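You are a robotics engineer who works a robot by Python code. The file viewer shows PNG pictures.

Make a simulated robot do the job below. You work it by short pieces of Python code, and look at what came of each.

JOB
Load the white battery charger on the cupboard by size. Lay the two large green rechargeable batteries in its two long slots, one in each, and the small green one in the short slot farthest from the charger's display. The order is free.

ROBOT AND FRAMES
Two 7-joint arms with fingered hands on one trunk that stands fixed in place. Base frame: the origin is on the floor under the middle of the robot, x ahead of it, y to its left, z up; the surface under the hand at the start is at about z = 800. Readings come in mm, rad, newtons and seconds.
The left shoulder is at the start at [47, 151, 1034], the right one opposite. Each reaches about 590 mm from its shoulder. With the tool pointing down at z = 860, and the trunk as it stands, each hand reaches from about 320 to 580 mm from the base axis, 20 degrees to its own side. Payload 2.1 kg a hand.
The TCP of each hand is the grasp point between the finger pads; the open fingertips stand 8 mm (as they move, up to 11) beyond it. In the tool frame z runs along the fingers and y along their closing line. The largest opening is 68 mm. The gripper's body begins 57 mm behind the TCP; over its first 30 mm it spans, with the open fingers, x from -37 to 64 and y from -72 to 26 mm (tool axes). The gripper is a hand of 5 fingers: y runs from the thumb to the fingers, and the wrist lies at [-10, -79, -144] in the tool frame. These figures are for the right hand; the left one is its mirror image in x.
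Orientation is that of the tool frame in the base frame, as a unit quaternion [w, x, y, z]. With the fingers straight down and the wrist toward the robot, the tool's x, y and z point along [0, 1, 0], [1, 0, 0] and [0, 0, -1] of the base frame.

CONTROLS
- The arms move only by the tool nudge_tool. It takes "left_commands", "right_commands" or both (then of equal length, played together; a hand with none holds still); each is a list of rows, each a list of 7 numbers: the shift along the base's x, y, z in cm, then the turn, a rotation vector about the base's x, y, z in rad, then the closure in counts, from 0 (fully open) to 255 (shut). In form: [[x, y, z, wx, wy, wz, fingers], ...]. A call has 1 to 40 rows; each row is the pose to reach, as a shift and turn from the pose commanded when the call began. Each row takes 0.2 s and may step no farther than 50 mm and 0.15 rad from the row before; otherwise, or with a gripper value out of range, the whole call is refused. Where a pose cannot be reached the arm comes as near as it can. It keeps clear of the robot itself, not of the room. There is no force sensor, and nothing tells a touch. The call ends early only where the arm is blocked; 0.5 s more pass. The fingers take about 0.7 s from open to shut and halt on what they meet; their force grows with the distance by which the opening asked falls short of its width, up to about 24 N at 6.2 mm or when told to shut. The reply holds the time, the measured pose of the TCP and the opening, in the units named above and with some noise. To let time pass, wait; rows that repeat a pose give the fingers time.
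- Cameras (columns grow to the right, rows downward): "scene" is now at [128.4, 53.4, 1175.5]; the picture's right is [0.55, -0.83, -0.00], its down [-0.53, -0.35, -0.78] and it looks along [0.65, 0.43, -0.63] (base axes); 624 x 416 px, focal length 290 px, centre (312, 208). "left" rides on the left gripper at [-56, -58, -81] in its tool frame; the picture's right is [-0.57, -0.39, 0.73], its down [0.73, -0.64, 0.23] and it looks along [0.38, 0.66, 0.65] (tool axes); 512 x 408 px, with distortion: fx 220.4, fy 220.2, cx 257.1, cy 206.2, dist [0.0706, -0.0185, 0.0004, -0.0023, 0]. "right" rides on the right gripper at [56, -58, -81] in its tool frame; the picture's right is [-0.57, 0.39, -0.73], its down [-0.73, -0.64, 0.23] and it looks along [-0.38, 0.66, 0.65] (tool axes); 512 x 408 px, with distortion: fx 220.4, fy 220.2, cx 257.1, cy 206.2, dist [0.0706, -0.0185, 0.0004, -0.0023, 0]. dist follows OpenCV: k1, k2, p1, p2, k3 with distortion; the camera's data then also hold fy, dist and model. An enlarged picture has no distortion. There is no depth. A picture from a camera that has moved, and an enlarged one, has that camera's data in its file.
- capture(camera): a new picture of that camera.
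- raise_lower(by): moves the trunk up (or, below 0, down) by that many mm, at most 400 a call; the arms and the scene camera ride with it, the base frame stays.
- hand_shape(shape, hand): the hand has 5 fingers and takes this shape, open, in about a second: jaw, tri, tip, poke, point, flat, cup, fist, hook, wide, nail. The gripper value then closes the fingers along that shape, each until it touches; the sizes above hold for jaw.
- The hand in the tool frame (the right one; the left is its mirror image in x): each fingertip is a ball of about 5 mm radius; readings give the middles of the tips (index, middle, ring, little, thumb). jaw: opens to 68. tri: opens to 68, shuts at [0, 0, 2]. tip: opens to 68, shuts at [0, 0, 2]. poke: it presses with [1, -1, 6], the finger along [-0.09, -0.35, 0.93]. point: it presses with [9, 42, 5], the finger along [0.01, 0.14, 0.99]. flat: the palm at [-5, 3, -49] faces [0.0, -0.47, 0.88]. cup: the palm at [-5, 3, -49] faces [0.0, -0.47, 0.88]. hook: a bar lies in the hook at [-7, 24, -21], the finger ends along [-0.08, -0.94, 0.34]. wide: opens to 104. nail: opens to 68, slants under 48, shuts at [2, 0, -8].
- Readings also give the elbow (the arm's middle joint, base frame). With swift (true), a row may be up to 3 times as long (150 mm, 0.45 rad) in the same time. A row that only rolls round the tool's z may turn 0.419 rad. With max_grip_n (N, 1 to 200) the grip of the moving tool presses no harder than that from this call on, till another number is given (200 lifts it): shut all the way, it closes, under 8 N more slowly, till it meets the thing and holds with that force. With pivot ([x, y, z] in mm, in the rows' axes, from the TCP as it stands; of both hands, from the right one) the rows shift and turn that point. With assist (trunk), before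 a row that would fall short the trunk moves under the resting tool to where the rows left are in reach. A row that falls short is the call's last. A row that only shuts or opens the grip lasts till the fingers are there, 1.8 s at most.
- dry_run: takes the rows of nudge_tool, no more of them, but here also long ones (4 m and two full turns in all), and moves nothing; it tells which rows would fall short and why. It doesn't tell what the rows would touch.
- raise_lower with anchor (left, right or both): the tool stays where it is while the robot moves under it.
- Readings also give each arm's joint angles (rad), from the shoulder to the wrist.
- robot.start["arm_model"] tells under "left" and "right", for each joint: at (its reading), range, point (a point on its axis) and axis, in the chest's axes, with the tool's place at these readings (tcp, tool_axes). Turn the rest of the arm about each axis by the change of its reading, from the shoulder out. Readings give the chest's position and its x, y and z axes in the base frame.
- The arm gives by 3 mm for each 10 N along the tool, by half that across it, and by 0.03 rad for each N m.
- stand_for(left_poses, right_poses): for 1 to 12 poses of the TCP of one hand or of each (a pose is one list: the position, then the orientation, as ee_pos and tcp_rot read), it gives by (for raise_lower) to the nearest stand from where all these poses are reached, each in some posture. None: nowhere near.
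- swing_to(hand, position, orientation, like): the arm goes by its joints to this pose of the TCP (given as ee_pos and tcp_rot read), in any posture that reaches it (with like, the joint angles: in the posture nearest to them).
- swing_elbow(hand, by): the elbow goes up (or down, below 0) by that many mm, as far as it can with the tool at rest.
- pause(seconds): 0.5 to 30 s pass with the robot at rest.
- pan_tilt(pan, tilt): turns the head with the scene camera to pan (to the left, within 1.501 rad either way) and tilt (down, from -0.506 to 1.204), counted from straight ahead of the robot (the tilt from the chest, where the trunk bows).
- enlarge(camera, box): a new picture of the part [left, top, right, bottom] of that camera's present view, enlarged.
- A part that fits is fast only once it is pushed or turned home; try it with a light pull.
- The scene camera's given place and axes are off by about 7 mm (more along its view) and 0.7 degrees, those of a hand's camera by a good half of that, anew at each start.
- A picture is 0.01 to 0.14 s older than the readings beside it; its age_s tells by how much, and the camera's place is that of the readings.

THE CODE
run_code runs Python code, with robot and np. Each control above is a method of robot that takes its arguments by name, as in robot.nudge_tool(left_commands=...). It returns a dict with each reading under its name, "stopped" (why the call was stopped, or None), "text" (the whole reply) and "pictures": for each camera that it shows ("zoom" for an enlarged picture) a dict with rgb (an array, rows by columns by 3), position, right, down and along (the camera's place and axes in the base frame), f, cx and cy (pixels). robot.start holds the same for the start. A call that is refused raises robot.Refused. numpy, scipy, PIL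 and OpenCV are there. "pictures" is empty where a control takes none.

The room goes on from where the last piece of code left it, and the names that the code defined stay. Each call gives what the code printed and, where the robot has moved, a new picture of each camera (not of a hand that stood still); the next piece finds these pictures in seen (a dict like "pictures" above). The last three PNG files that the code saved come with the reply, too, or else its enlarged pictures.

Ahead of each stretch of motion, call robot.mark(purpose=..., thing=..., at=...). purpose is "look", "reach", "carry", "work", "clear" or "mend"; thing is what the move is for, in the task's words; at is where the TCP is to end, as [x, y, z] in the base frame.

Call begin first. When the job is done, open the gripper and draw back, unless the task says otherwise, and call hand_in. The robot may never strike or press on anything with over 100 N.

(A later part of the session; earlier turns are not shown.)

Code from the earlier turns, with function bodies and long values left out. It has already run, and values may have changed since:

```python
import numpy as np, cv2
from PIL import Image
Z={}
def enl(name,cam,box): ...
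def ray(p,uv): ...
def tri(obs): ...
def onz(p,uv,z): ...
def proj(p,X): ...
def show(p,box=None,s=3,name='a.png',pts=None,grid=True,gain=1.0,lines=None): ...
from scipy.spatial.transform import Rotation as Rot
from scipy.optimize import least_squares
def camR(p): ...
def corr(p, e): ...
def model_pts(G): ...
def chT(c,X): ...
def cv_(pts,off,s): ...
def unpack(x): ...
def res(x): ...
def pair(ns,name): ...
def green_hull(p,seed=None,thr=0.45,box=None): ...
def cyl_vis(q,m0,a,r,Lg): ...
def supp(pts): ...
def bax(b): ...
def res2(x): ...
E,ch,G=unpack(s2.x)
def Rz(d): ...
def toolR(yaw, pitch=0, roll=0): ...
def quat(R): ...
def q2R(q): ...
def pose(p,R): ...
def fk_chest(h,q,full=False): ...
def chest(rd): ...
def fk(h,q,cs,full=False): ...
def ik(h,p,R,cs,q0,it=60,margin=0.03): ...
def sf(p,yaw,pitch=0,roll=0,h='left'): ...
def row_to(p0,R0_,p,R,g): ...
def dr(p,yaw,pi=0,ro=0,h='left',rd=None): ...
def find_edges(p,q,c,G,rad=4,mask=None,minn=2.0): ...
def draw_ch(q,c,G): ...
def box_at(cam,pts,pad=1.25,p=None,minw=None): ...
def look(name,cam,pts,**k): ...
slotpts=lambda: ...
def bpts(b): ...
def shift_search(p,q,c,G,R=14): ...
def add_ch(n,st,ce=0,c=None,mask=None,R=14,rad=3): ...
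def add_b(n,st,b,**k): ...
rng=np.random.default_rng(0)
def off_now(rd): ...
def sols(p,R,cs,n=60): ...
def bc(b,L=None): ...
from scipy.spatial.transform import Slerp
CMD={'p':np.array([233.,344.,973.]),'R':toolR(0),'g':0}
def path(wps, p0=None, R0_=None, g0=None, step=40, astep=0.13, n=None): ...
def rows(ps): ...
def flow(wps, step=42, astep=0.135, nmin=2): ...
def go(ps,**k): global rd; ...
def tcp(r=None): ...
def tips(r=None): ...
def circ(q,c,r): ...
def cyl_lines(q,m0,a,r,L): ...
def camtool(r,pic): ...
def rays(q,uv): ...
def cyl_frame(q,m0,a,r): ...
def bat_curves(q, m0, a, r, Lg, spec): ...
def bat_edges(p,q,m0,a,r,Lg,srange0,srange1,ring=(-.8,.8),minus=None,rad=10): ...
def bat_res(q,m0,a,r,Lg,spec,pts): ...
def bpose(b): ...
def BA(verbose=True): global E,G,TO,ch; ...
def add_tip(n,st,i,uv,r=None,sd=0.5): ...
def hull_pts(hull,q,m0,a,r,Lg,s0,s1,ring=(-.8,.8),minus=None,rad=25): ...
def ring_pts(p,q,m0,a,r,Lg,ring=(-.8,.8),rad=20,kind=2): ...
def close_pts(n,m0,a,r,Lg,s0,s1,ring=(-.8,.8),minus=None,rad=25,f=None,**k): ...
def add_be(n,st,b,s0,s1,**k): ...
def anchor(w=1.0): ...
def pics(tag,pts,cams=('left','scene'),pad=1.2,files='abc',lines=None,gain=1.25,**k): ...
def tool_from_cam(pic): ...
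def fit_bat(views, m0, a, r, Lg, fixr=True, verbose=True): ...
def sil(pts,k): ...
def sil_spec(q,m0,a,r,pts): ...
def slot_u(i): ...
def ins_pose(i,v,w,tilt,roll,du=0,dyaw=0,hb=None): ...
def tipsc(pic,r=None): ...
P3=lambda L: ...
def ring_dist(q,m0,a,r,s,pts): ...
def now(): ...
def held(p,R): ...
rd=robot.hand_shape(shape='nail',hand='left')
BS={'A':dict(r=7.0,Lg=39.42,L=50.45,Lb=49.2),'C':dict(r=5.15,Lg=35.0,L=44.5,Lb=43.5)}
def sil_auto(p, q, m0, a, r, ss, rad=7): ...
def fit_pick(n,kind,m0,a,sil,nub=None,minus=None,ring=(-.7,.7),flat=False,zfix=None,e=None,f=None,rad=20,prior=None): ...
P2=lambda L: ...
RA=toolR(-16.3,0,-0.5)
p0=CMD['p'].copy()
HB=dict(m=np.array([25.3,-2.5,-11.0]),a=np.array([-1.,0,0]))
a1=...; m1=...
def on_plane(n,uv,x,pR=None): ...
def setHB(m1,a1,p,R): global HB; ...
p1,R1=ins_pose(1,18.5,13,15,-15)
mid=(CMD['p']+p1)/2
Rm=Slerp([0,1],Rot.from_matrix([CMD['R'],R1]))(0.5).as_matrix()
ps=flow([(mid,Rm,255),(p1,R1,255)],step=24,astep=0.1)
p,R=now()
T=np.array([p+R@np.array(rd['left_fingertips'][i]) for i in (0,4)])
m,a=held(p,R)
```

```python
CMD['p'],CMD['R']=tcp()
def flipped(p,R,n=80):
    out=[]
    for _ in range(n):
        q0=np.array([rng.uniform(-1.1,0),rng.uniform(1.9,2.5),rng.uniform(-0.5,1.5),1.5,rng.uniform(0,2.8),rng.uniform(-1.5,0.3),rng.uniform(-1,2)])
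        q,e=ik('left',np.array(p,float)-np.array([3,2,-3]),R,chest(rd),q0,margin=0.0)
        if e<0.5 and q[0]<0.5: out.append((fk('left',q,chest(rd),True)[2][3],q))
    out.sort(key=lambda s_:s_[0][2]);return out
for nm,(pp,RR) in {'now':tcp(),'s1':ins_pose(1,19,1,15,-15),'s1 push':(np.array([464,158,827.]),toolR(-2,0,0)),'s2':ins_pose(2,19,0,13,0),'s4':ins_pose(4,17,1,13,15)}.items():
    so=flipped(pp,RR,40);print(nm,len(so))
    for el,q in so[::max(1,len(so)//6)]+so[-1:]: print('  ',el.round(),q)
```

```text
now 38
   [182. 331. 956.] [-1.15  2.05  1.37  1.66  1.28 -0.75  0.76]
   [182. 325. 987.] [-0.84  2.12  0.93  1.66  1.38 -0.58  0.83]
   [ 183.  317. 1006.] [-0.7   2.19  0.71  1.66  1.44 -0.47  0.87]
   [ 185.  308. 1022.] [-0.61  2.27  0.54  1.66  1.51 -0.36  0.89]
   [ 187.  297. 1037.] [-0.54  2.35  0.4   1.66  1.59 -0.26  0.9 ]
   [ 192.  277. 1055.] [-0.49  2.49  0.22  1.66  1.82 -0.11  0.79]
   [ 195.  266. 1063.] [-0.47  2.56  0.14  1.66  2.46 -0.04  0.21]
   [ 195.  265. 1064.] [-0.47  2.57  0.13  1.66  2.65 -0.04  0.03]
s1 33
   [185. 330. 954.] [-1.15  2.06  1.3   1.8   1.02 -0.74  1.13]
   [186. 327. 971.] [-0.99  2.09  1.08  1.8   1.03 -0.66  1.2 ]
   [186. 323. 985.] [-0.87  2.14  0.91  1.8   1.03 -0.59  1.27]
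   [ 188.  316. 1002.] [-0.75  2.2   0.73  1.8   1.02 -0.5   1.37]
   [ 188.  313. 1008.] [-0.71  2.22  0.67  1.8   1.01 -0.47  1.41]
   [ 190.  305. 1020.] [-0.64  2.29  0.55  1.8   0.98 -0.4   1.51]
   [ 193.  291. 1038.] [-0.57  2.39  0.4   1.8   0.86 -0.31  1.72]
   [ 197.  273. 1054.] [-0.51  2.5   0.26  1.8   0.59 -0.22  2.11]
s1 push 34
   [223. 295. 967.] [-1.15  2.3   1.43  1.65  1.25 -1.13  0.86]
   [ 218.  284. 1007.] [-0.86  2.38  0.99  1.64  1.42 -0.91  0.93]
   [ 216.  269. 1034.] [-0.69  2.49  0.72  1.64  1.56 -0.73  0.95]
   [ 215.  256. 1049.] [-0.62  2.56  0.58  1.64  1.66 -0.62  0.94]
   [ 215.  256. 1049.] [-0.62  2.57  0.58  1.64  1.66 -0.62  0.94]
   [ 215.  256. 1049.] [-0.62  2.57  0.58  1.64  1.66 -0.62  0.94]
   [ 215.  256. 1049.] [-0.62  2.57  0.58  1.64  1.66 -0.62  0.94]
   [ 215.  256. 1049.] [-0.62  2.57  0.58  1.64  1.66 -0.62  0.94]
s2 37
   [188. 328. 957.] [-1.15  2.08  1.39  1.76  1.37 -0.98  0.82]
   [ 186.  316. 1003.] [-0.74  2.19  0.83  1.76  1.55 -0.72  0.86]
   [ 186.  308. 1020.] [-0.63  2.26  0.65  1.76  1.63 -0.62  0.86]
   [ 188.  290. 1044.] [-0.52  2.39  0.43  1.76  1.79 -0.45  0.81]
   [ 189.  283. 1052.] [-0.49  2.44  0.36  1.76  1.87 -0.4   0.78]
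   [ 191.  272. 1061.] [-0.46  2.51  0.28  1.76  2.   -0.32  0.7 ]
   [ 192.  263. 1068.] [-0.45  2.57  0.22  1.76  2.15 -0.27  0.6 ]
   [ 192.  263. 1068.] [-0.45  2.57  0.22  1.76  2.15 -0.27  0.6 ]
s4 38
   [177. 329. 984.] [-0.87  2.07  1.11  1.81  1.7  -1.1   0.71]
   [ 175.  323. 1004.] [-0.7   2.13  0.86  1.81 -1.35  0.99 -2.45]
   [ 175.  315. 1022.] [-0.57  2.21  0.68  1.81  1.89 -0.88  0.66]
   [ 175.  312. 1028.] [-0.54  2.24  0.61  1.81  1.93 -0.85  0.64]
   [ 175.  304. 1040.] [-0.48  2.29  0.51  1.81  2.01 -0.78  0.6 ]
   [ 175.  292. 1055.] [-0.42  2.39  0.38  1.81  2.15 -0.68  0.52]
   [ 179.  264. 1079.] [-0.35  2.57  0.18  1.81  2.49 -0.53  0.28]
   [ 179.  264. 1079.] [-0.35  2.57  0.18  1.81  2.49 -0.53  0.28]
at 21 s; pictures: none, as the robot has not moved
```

```python
_go=go
def go(ps,**k):
    t=robot.dry_run(left_commands=rows(ps))['text']
    if 'every row is in reach' not in t: raise RuntimeError(t)
    return _go(ps,**k)
robot.mark(purpose='carry',thing='large green rechargeable battery',at=[470.,183.,821.])
rd=robot.swing_elbow(hand='left',by=-70);print(rd['text'][:520])
CMD['p'],CMD['R']=tcp();p,R=now();CMD['p']=0.5*(CMD['p']+p)
p1,R1=ins_pose(1,18.5,13,15,-15)
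ps=flow([(p1,R1,255)],step=12,astep=0.05);print(len(ps))
r=go(ps)
p,R=now();T=np.array([p+R@np.array(rd['left_fingertips'][i]) for i in (0,4)]);m,a=held(p,R)
pics('A16',np.r_[[m-a*8,m+a*58],chT(ch,[[38,28,0],[38,-28,0],[-10,28,0],[-10,-28,0]])],cams=('left','scene','right'),lines=lambda q:draw_ch(q,ch,G)+cyl_lines(q,m,a,7.0,49.2),gain=1.2,pad=1.1)
```

```text
time: 22.5
left_ee_pos: [476.7, 209.1, 834.3]
left_tcp_rot: [0.141, 0.712, 0.687, 0.009]
left_opening: 7.7
left_shape: nail
left_fingertips: [[-1.8, 6.0, -8.9], [6.2, -1.8, -38.4], [16.8, -4.5, -41.8], [24.1, -4.5, -45.3], [-1.2, -13.0, -7.8]]
left_joint angles: [-0.803, 2.14, 0.864, 1.674, 1.363, -0.546, 0.876]
left_elbow: [182.9, 322.4, 995.2]
right_ee_pos: [344.0, 44.3, 1009.7]
right_tcp_rot: [0.0, 0.708, 0.707, -0.002]
right_opening: 67.6
right_shape: jaw
right_fingertips: [[3.7, 38.6, 2.3], [-6.6, 38.6, 2.8], 
cam tcp [476.51 209.77 836.28] -CMD [-0.19  0.67  1.98] rot [0.29 0.74 0.38]
3
stopped None t 23.6 pos [469.1, 181.5, 832.4] err [-0.97 -1.72 -0.64] roterr [ 0.1  -2.89  3.47] open 7.7
 tips [-1.8, 6.0, -8.9] [-1.2, -13.0, -7.8] q [-0.822, 2.147, 0.894, 1.82, 1.049, -0.606, 1.285] elbow [182.6, 322.5, 992.3] chest [47.6, 0.8, 936.6]
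cam tcp [468.72 182.16 834.64] -CMD [-1.35 -1.07  1.61] rot [-2.32 -4.17  4.87]
at 24 s; pictures: scene, left, a.png, b.png, c.png
```

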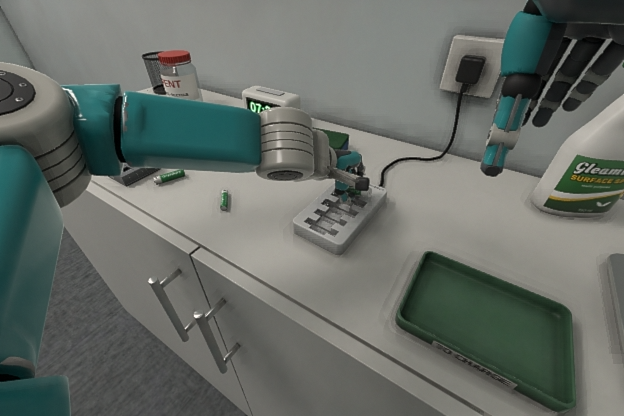

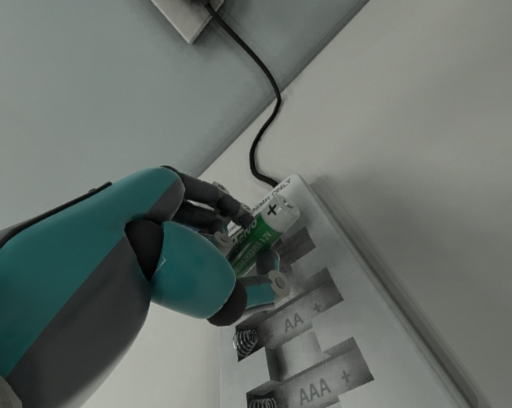

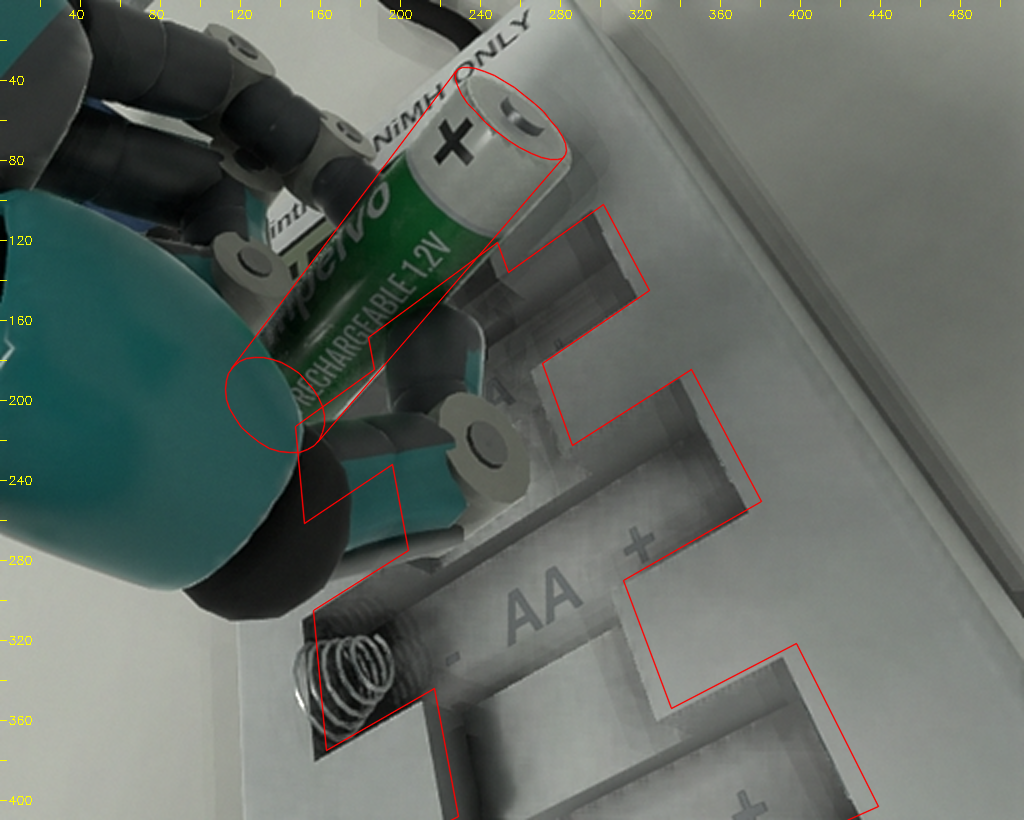

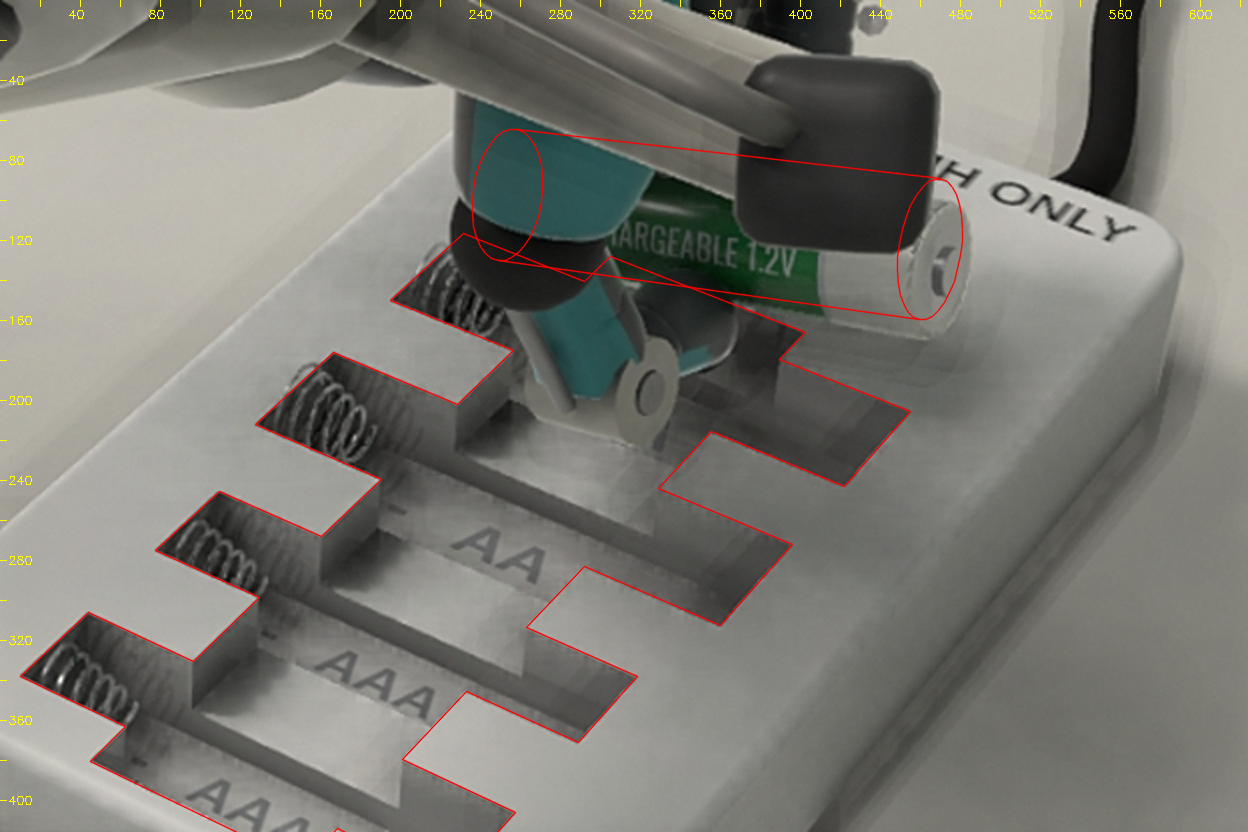

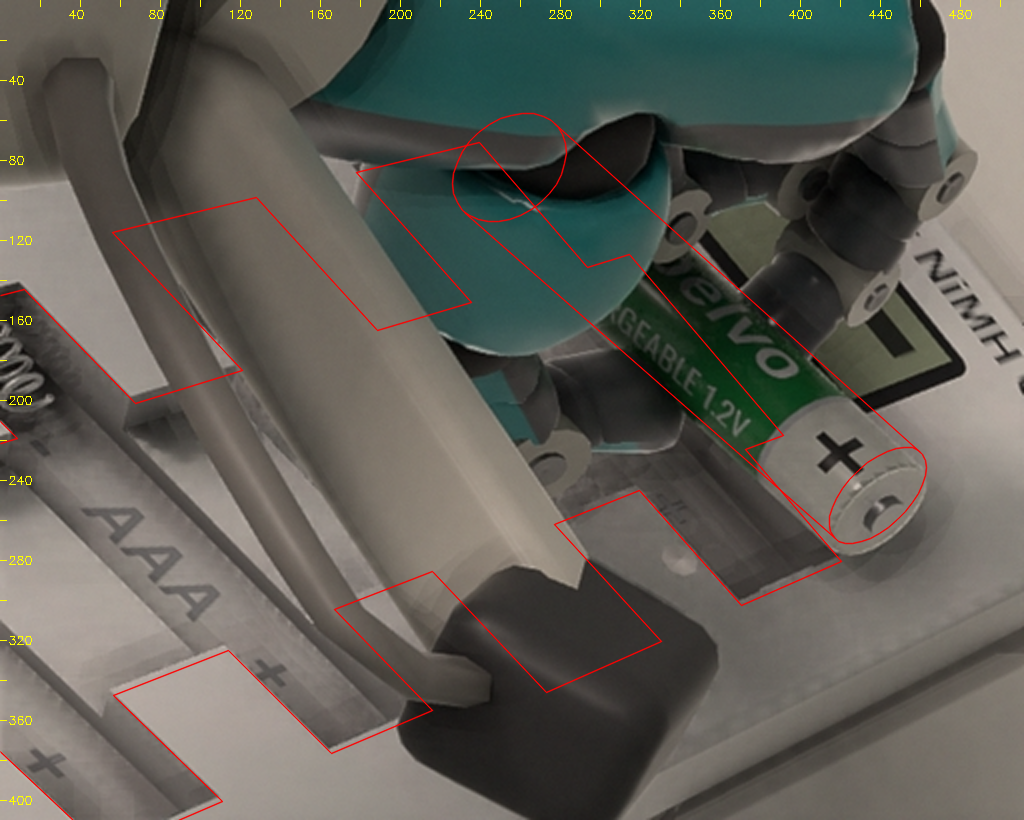

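```python
def pnp(ns,e0=None,R=16,f=None,c=None,verbose=True):
    ns=[ns] if isinstance(ns,str) else ns;c=ch if c is None else c
    cam=ns[0][0];e0=np.array(E[cam] if e0 is None else e0);P=model_pts(G);e=e0.copy();sig=np.array([1.5,1.5,1.5,5,5,5]) if cam=='l' else np.array([.8,.8,.8,3,3,3])
    for it,rad in enumerate((5,3,2.5)):
        ed=[]
        for n in ns:
            q=corr(Z[n],e)
            if it==0: du,dv=shift_search(Z[n],q,c,G,R);q['cx']+=du;q['cy']+=dv
            ed.append(find_edges(Z[n],q,c,G,rad=rad,minn=3))
        def F_(e):
            o=[]
            for n,ee in zip(ns,ed):
                q=corr(Z[n],e);A=proj(q,chT(c,np.array([P[x[0]] for x in ee])));B=proj(q,chT(c,np.array([P[x[1]] for x in ee])));M=np.array([x[2] for x in ee])
                t=B-A;t/=np.linalg.norm(t,axis=1)[:,None];o.append((t[:,0]*(M-A)[:,1]-t[:,1]*(M-A)[:,0])/0.5)
            return np.concatenate(o+[(e-e0)/sig*0.7])
        s=least_squares(F_,e,loss='soft_l1' if it==0 else 'cauchy');e=s.x
    if verbose: print(ns,'de',e-e0,'n',len(s.fun)-6,'inl',int((np.abs(s.fun[:-6])<2).sum()))
    if f: show(Z[ns[0]],s=2,name=f,gain=1.3,lines=draw_ch(corr(Z[ns[0]],e),c,G))
    return e
look('lch6','left',slotpts(),pad=1.0);look('sch6','scene',slotpts(),pad=1.1);look('rch6','right',slotpts(),pad=1.1)
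EE={'l':pnp(['lch6','lA16'],f='a.png'),'s':pnp(['sch6','sA16']),'r':pnp(['rch6','rA16'])}
look('lA17','left',np.array([m-a*4,m+a*56]),pad=1.2)
show(Z['lA17'],s=2,name='b.png',gain=1.6)
Image.fromarray(np.concatenate([cv2.resize(np.clip(Z['sA16']['rgb'][60:200,280:520]*1.4,0,255).astype(np.uint8),None,fx=4,fy=4,interpolation=cv2.INTER_CUBIC),cv2.resize(np.clip(Z['rA16']['rgb'][120:300,260:500]*1.5,0,255).astype(np.uint8),None,fx=4,fy=4,interpolation=cv2.INTER_CUBIC)],0)).save('c.png')
```

```text
['lch6', 'lA16'] de [ 1.66 -1.17  0.67 -2.92 -0.11  5.21] n 77 inl 72
['sch6', 'sA16'] de [ 0.05 -0.26 -0.26 -0.6  -0.07 -0.53] n 148 inl 147
['rch6', 'rA16'] de [-0.01 -0.21 -0.18 -2.4   1.26 -0.84] n 68 inl 60
at 24 s; pictures: a.png, b.png, c.png
```

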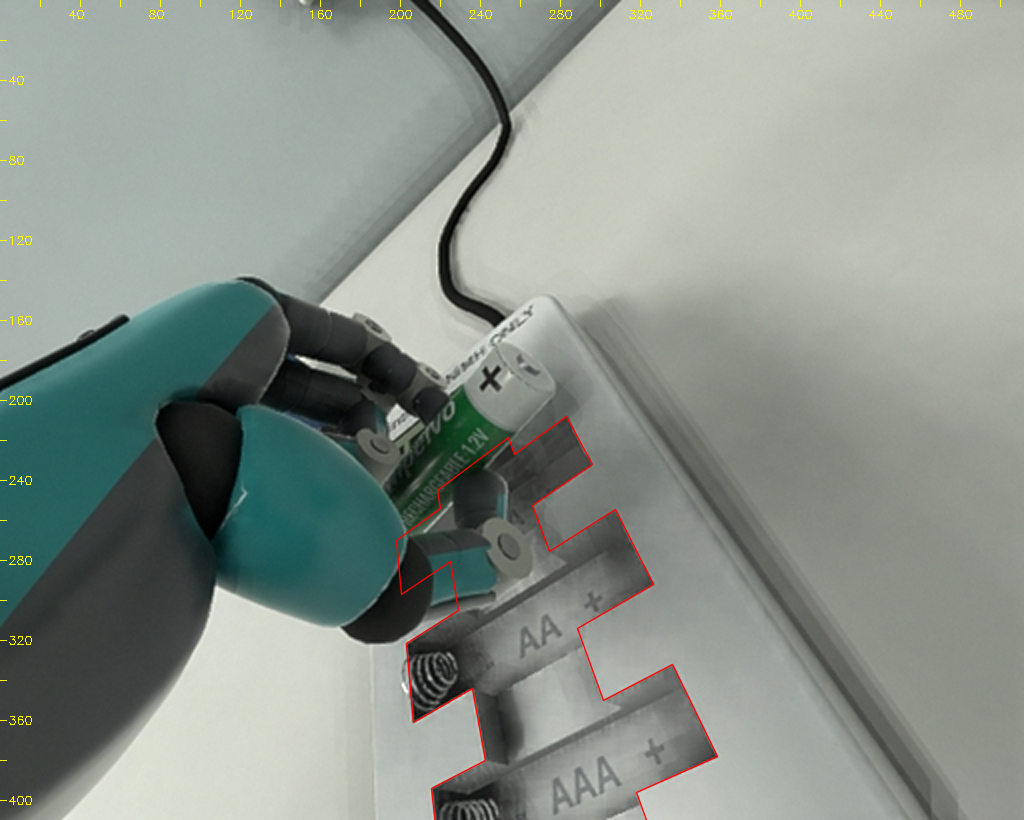

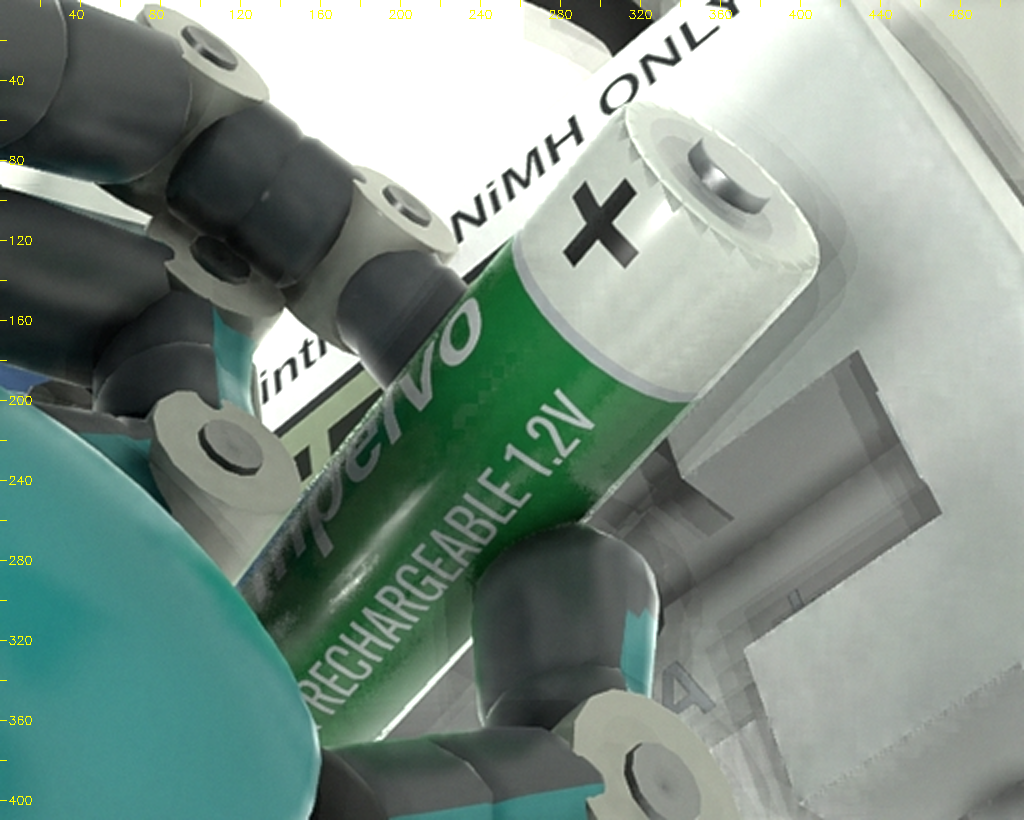

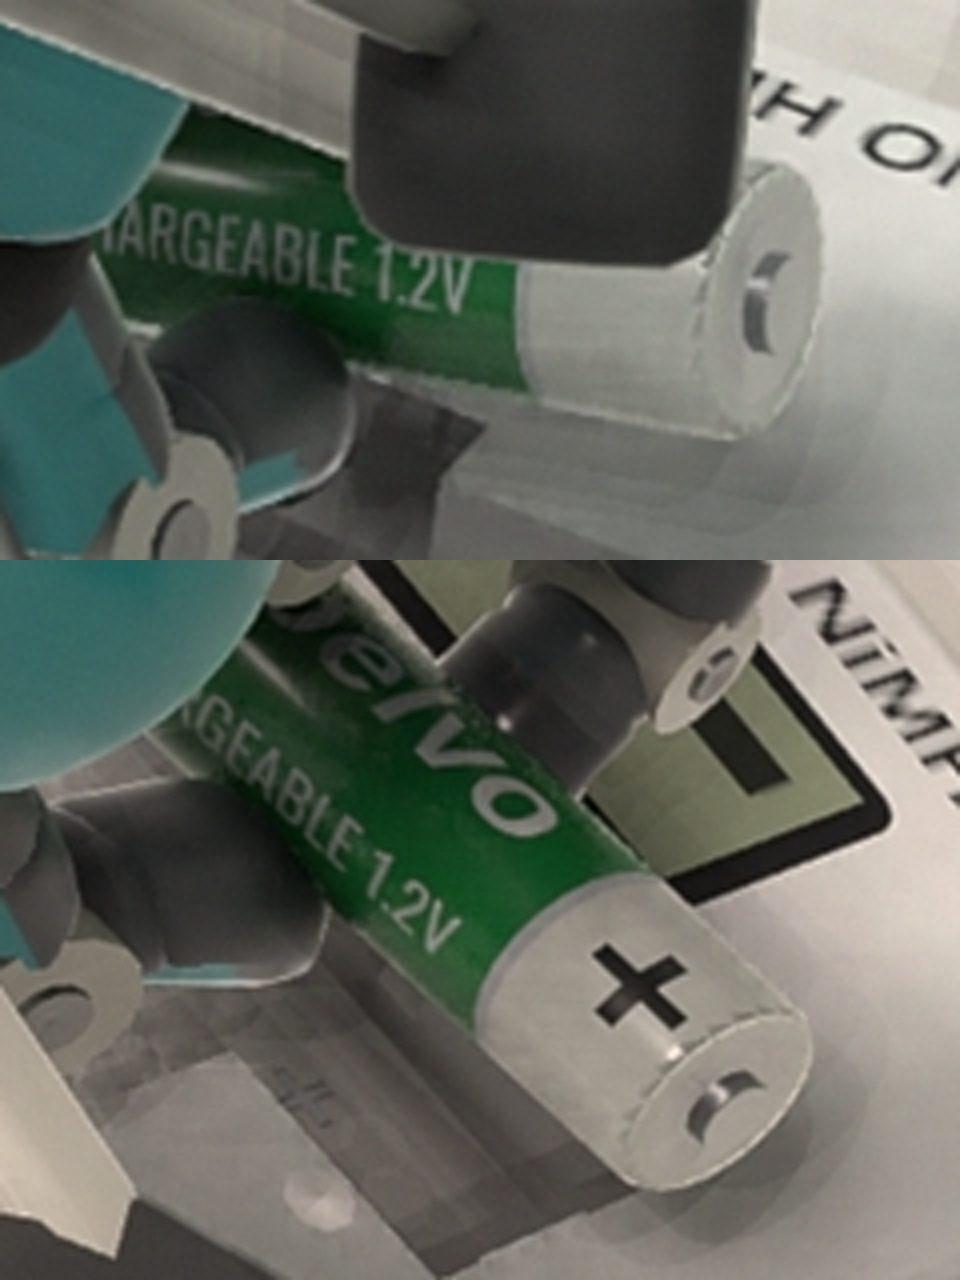

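```python
def toch(X,c=None):
    c=ch if c is None else c;return Rot.from_rotvec([0,0,-c[3]]).apply(np.array(X)-c[:3])
def fit_multi(views,kind,m0,a,i=None,files='',prior=None):
    # views: dict(n,e,sil,nub,ring,minus)
    b=BS[kind];r=b['r'];e1=np.cross(a,[0,0,1.]);e1/=np.linalg.norm(e1);e2=np.cross(e1,a);m,a2=m0,a;x=np.zeros(5)
    def un(x):
        a2=a+x[3]*e1+x[4]*e2;a2/=np.linalg.norm(a2);return m0+a*25+x[:3]-a2*25,a2
    Q=[corr(Z[v['n']],v['e']) for v in views]
    for it in range(2):
        D=[]
        for v,q in zip(views,Q):
            s1,p1=sil_spec(q,m,a2,r,v['sil']) if v.get('sil') else (np.zeros((0,2)),np.zeros((0,2)))
            if it and v.get('ring'):
                s2,p2=ring_pts(Z[v['n']],q,m,a2,r,b['Lg'],v['ring'],10)
                if len(s2): s1,p1=np.r_[s1,s2],np.r_[p1,p2]
            D.append((s1,p1))
        def F_(x):
            m,a2=un(x);o=[x[:3]/8,x[3:]/0.2]
            for v,q,(s1,p1) in zip(views,Q,D):
                sc=((m+a2*30-q['position'])@q['along'])/q['f']/0.15
                if len(s1): o.append(bat_res(q,m,a2,r,b['Lg'],s1,p1)*sc)
                if v.get('nub') is not None:o.append((proj(q,m+a2*b['L'])[0]-v['nub'])*sc)
                if v.get('mc') is not None:o.append((proj(q,m)[0]-v['mc'])*sc)
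                if v.get('minus') is not None:o.append(ring_dist(q,m,a2,r-0.1,0.35,np.array(v['minus']))*sc)
            if prior is not None:o.append(prior(m,a2))
            return np.concatenate(o)
        s=least_squares(F_,x,loss='soft_l1');x=s.x;m,a2=un(x)
    sd=np.sqrt(np.diag(np.linalg.inv(s.jac.T@s.jac)));print('res max',np.abs(s.fun).max().round(1),'rms',np.sqrt(np.mean(s.fun**2)).round(2),'sd',sd[:3],np.degrees(sd[3:]))
    if i:
        o=np.array([slot_u(i),0,0]);A,B=toch(m)-o,toch(m+a2*b['L'])-o;d=B-A
        print('slot',i,'minus',A,'plus',B,'tilt',np.degrees(np.arcsin(a2[2])).round(1),'yaw',np.degrees(np.arctan2(d[0],-d[1])).round(1))
    for v,q,f,(s1,p1) in zip(views,Q,files,D): show(Z[v['n']],s=2,name=f+'.png',gain=1.3,lines=cyl_lines(q,m,a2,r,b['Lb']),pts=p1-.5)
    return m,a2
def PX(L,off=(0,0),s=2,y0=0): return [(off[0]+(x+.5)/s,off[1]+(y-y0+.5)/s) for x,y in L]
V=[dict(n='lA17',e=EE['l'],sil=PX([(511,238),(468,288),(388,388),(305,492),(240,580),(815,277),(695,402),(585,522),(472,638),(378,740)]),nub=PX([(736,171)])[0],ring=(-.7,.7)),
dict(n='sA16',e=EE['s'],sil=PX([(130,333),(360,372),(530,402),(720,438)],(280,60),4),nub=PX([(778,304)],(280,60),4)[0],ring=None),
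dict(n='rA16',e=EE['r'],sil=PX([(370,590),(440,667),(575,795),(655,873),(795,1005),(150,738),(335,905),(472,1040),(620,1175)],(260,120),4,560),nub=PX([(734,1118)],(260,120),4,560)[0],ring=(-.7,.7))]
_=fit_multi(V[:1],'A',m,a,1)
m1,a1=fit_multi(V,'A',m,a,1,files='ac')
def true_tool(n,e):
    # tool pose from the registered hand camera
    q=corr(Z[n],e);q0=corr(Z[n],E['l']);p,R=tool_from_cam(Z[n]);dR=camR(q)@camR(q0).T
    return q['position']+dR@(p-q0['position']),dR@R
pt,Rt=true_tool('lA17',EE['l']);print('true tool',pt,'cam',tool_from_cam(Z['lA17'])[0],'read',tcp()[0],'CMD',CMD['p'])
print('tips',toch(np.array([pt+Rt@np.array(rd['left_fingertips'][i]) for i in (0,4)]))-[G['u1'],0,0]);print(Rt.T@(m1+a1*25.2-pt),Rt.T@a1)
```

```text
res max 1.9 rms 0.52 sd [0.51 0.42 0.41] [1.55 1.21]
slot 1 minus [-0.08 15.67 13.84] plus [ -2.3  -33.09  26.6 ] tilt 14.6 yaw -2.6
res max 2.6 rms 0.74 sd [0.25 0.18 0.21] [0.81 0.68]
slot 1 minus [ 0.06 16.13 13.58] plus [ -1.58 -32.74  26.  ] tilt 14.3 yaw -1.9
true tool [469.38 180.68 833.74] cam [468.72 182.16 834.64] read [469.1 181.5 832.4] CMD [470.07 183.22 833.04]
tips [[  8.02  -7.95  20.12]
 [-10.05  -9.3   14.27]]
[ -1.75  -2.58 -10.8 ] [-1.   -0.06 -0.04]
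at 24 s; pictures: a.png, c.png
```

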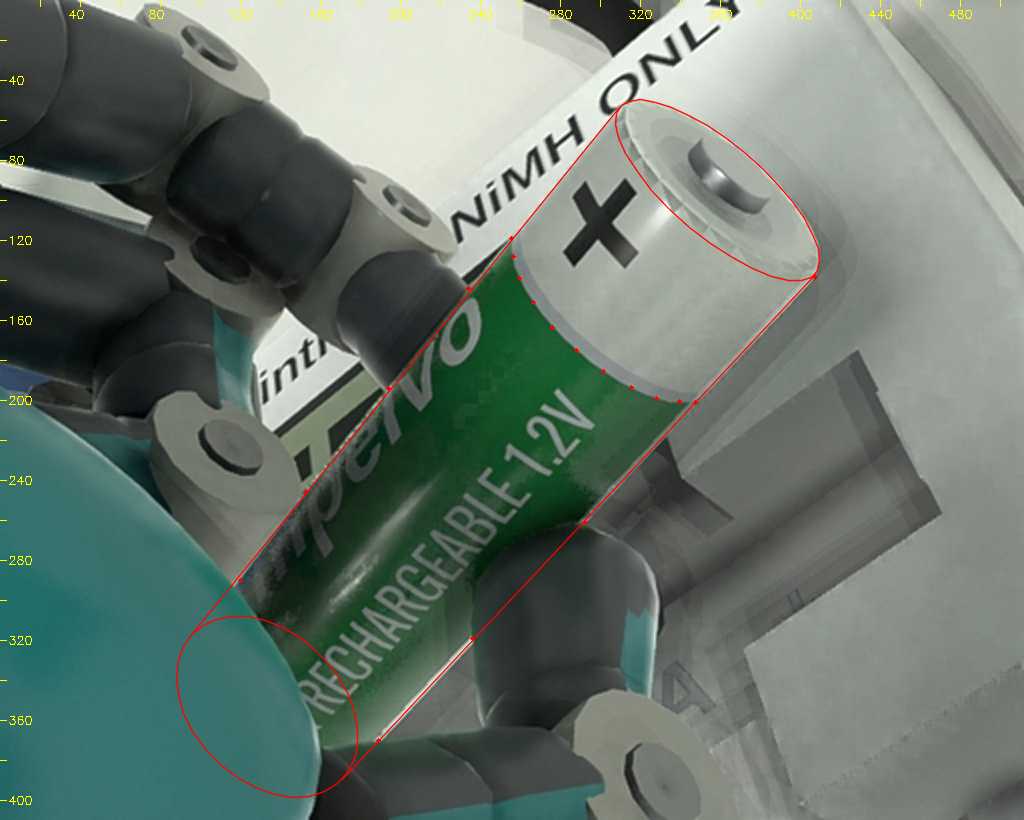

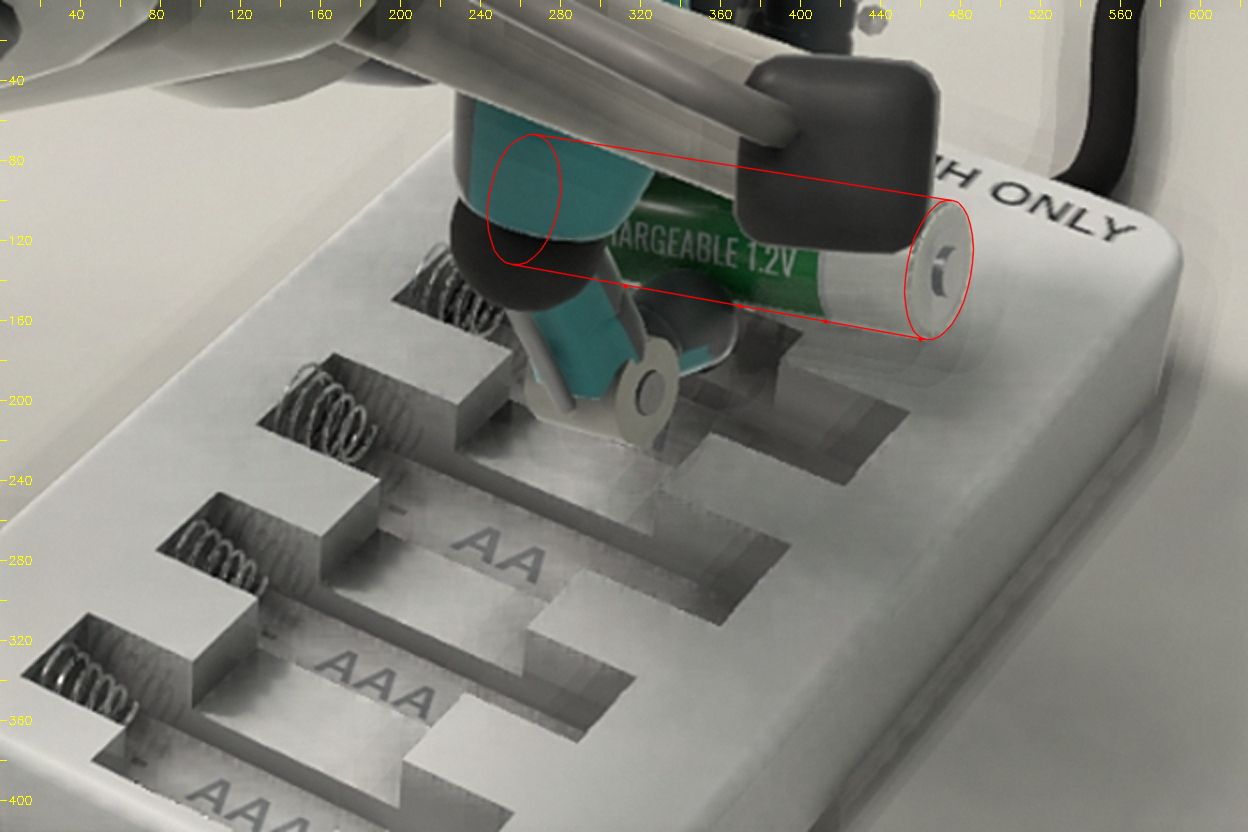

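```python
setHB(m1,a1,pt,Rt);CMD['p'],CMD['R']=pt,Rt
pa,Ra=ins_pose(1,19.0,8,14.5,-15);pb,Rb=ins_pose(1,19.2,3,14.5,-15);pc,Rc=ins_pose(1,19.3,0.3,14.5,-15)
print(pc-pt,np.degrees(Rot.from_matrix(Rc@Rt.T).as_rotvec()))
r=go([(pa,Ra,255),(pb,Rb,255),(pc,Rc,255)])
def survey(tag,i,kind='A',m=None,a=None,cams=('left','scene','right'),gain=1.4):
    global EE,pt,Rt
    o=slot_u(i);near=chT(ch,[[o+14,29,0],[o+14,-33,18],[o-14,29,0],[o-14,-33,0]]);EE={}
    for cam in cams:
        c=cam[0];look(c+tag+'w',cam,chT(ch,[[o+20,28,0],[o+20,-28,0],[o-55,28,0],[o-55,-28,0]]) if (c=='l' and i<3) else slotpts(),pad=1.05);look(c+tag,cam,near,pad=1.05)
        EE[c]=pnp([c+tag+'w',c+tag])
    if 'l' in EE:
        pt,Rt=true_tool('l'+tag,EE['l']);print('true tool',pt,'-CMD',pt-CMD['p'],'rot',Rot.from_matrix(Rt@CMD['R'].T).as_rotvec()*1e3)
        print('tips',toch(np.array([pt+Rt@np.array(rd['left_fingertips'][j]) for j in (0,4)]))-[o,0,0])
    if m is None: m,a=held(pt,Rt)
    for cam,f in zip(cams,'abc'):
        c=cam[0];q=corr(Z[c+tag],EE[c]);show(Z[c+tag],s=2,name=f+'.png',gain=gain,lines=cyl_lines(q,m,a,BS[kind]['r'],BS[kind]['Lb']))
    print('drawn: minus',toch(m)-[o,0,0],'plus',toch(m+a*BS[kind]['L'])-[o,0,0]);return m,a
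m,a=survey('A18',1)
```

```text
HB {'m': array([23.38, -1.13, -9.74]), 'a': array([-1.  , -0.06, -0.04])}
[  0.79   3.28 -13.22] [-0.22  0.53  1.78]
stopped None t 24.5 pos [469.3, 184.9, 820.7] err [-0.87  0.94  0.18] roterr [-1.18 -0.58 -0.27] open 7.7
 tips [-1.8, 6.0, -8.9] [-1.2, -13.0, -7.8] q [-0.86, 2.15, 0.894, 1.82, 0.981, -0.616, 1.356] elbow [187.3, 322.2, 988.3] chest [47.6, 0.8, 936.6]
['lA18w', 'lA18'] de [ 0.84  0.97  0.21 -0.96  0.76 -1.05] n 53 inl 48
['sA18w', 'sA18'] de [-0.32 -0.23 -0.45 -0.62  0.61 -0.34] n 123 inl 123
['rA18w', 'rA18'] de [-0.09 -0.34  0.1  -3.01  0.02 -0.24] n 57 inl 50
true tool [469.96 184.09 821.58] -CMD [-0.21  0.13  1.06] rot [-0.03  0.57  0.05]
tips [[ 8.56 -4.37  7.92]
 [-9.52 -6.3   2.25]]
drawn: minus [-0.21 19.42  1.36] plus [ -0.2  -29.42  13.99]
at 25 s; pictures: scene, left, a.png, b.png, c.png
```

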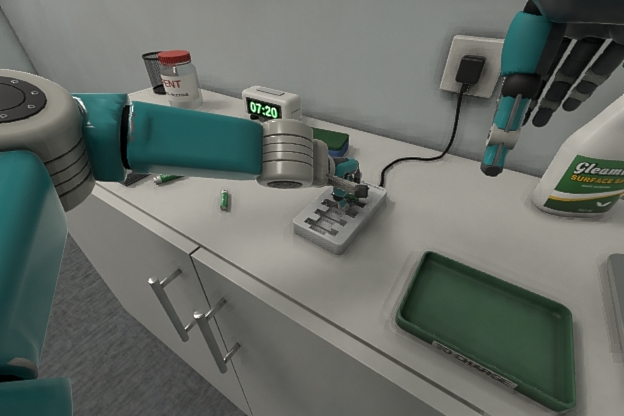

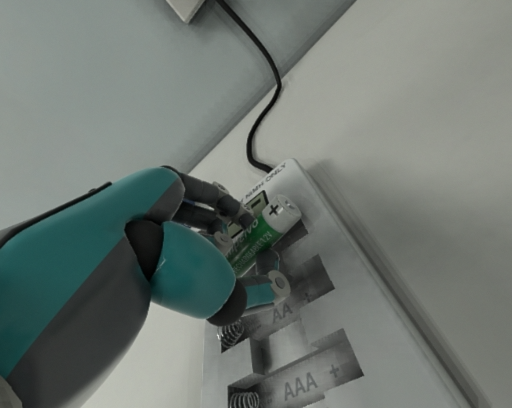

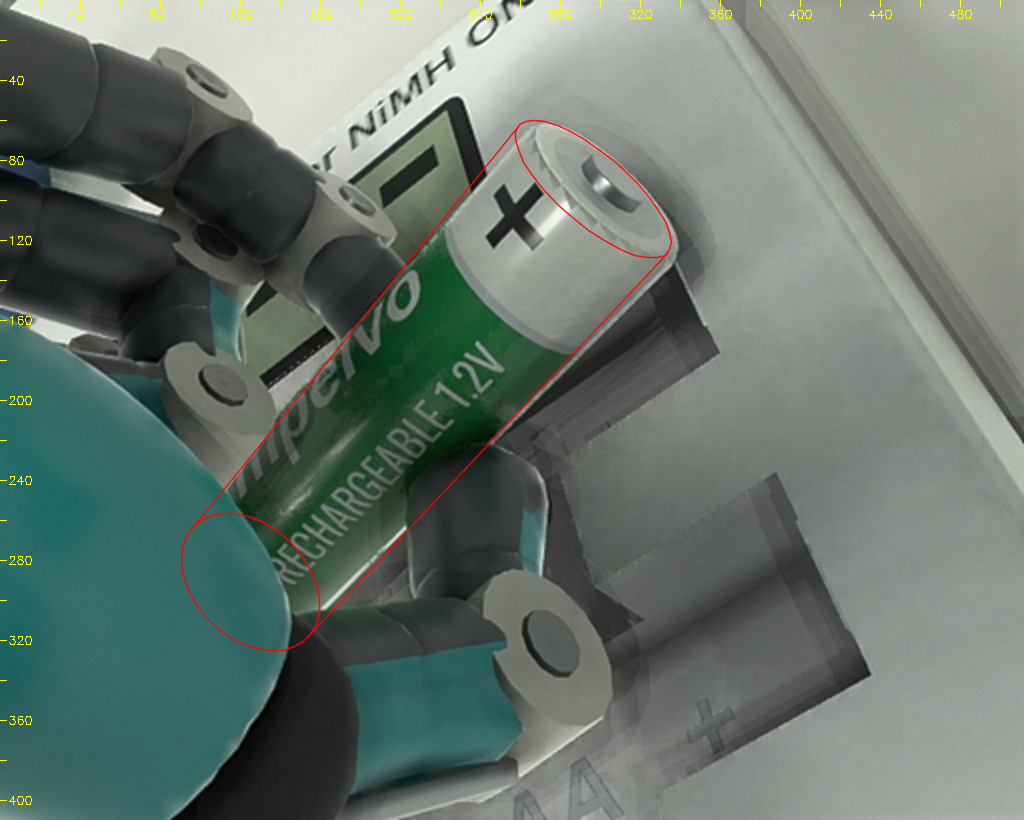

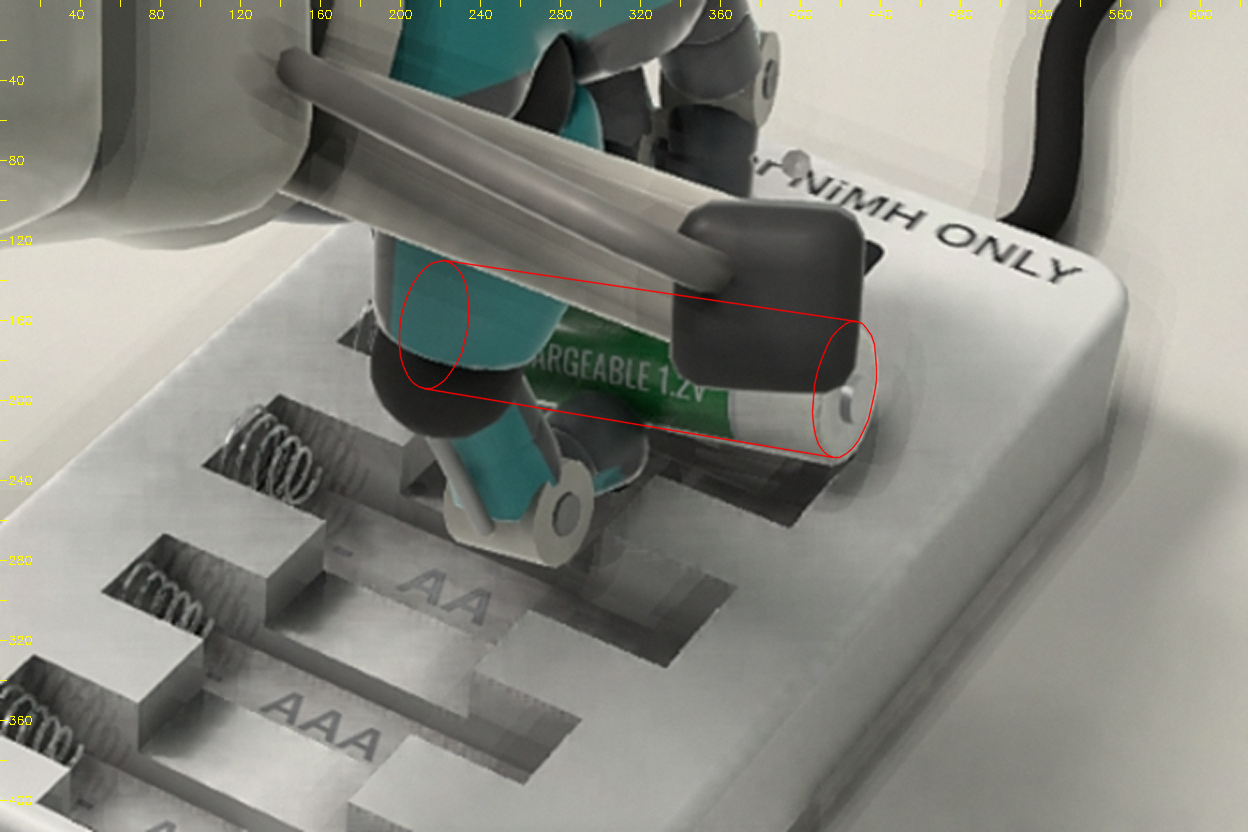

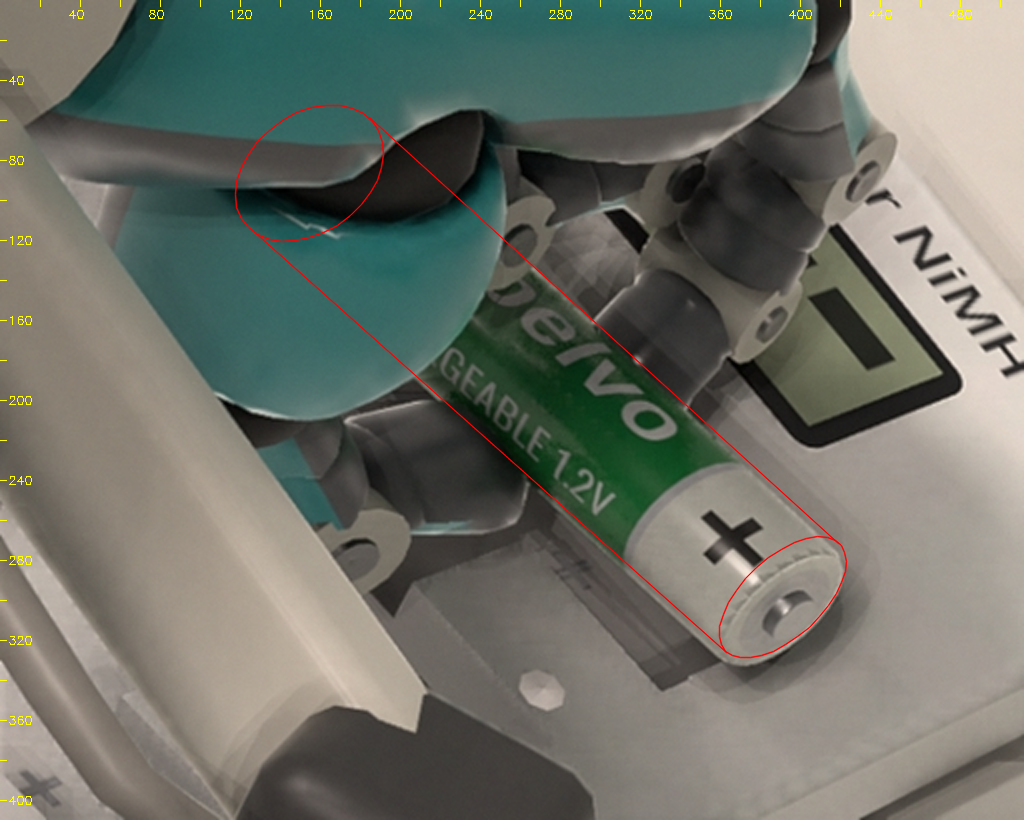

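```python
CMD['p'],CMD['R']=pt,Rt
pc=pt+np.array([0.3,0.2,-1.5])
r=go([(pc,Rt,255),(pc,Rt,208),(pc,Rt,182)])
def rest_pose(i,kind='A',v=19.6):
    r=BS[kind]['r'];w0=-9.75+r;t=np.arctan2(9.75,v+27.4-1.5 if kind=='A' else v+24.4-1)
    return chT(ch,[slot_u(i),v,-9.75+r*np.cos(t)])[0],Rz(np.degrees(ch[3]))@np.array([0,-np.cos(t),np.sin(t)])
m,a=survey('A19',1,m=rest_pose(1)[0],a=rest_pose(1)[1])
```

```text
stopped None t 26.2 pos [470.7, 183.7, 819.0] err [ 0.44 -0.59 -1.08] roterr [-1.15 -1.15 -0.32] open 20.1
 tips [-0.9, 13.6, -7.2] [-1.0, -15.5, -8.6] q [-0.867, 2.152, 0.894, 1.815, 0.976, -0.609, 1.36] elbow [189.2, 321.0, 989.6] chest [47.5, 0.8, 936.7]
['lA19w', 'lA19'] de [ 0.25  0.19  0.14  1.13 -1.74  0.87] n 57 inl 51
['sA19w', 'sA19'] de [-0.18 -0.34 -0.33 -0.87  0.45 -0.29] n 115 inl 115
['rA19w', 'rA19'] de [-4.38  7.85  6.01 34.19  1.77  8.59] n 53 inl 37
true tool [470.54 184.16 819.67] -CMD [ 0.28 -0.12 -0.41] rot [ 2.48 -1.95 -0.51]
tips [[ 16.82  -2.85   6.02]
 [-11.58  -6.15   0.43]]
drawn: minus [-0.   19.6  -2.91] plus [  0.   -29.73   7.67]
at 26 s; pictures: scene, left, a.png, b.png, c.png
```

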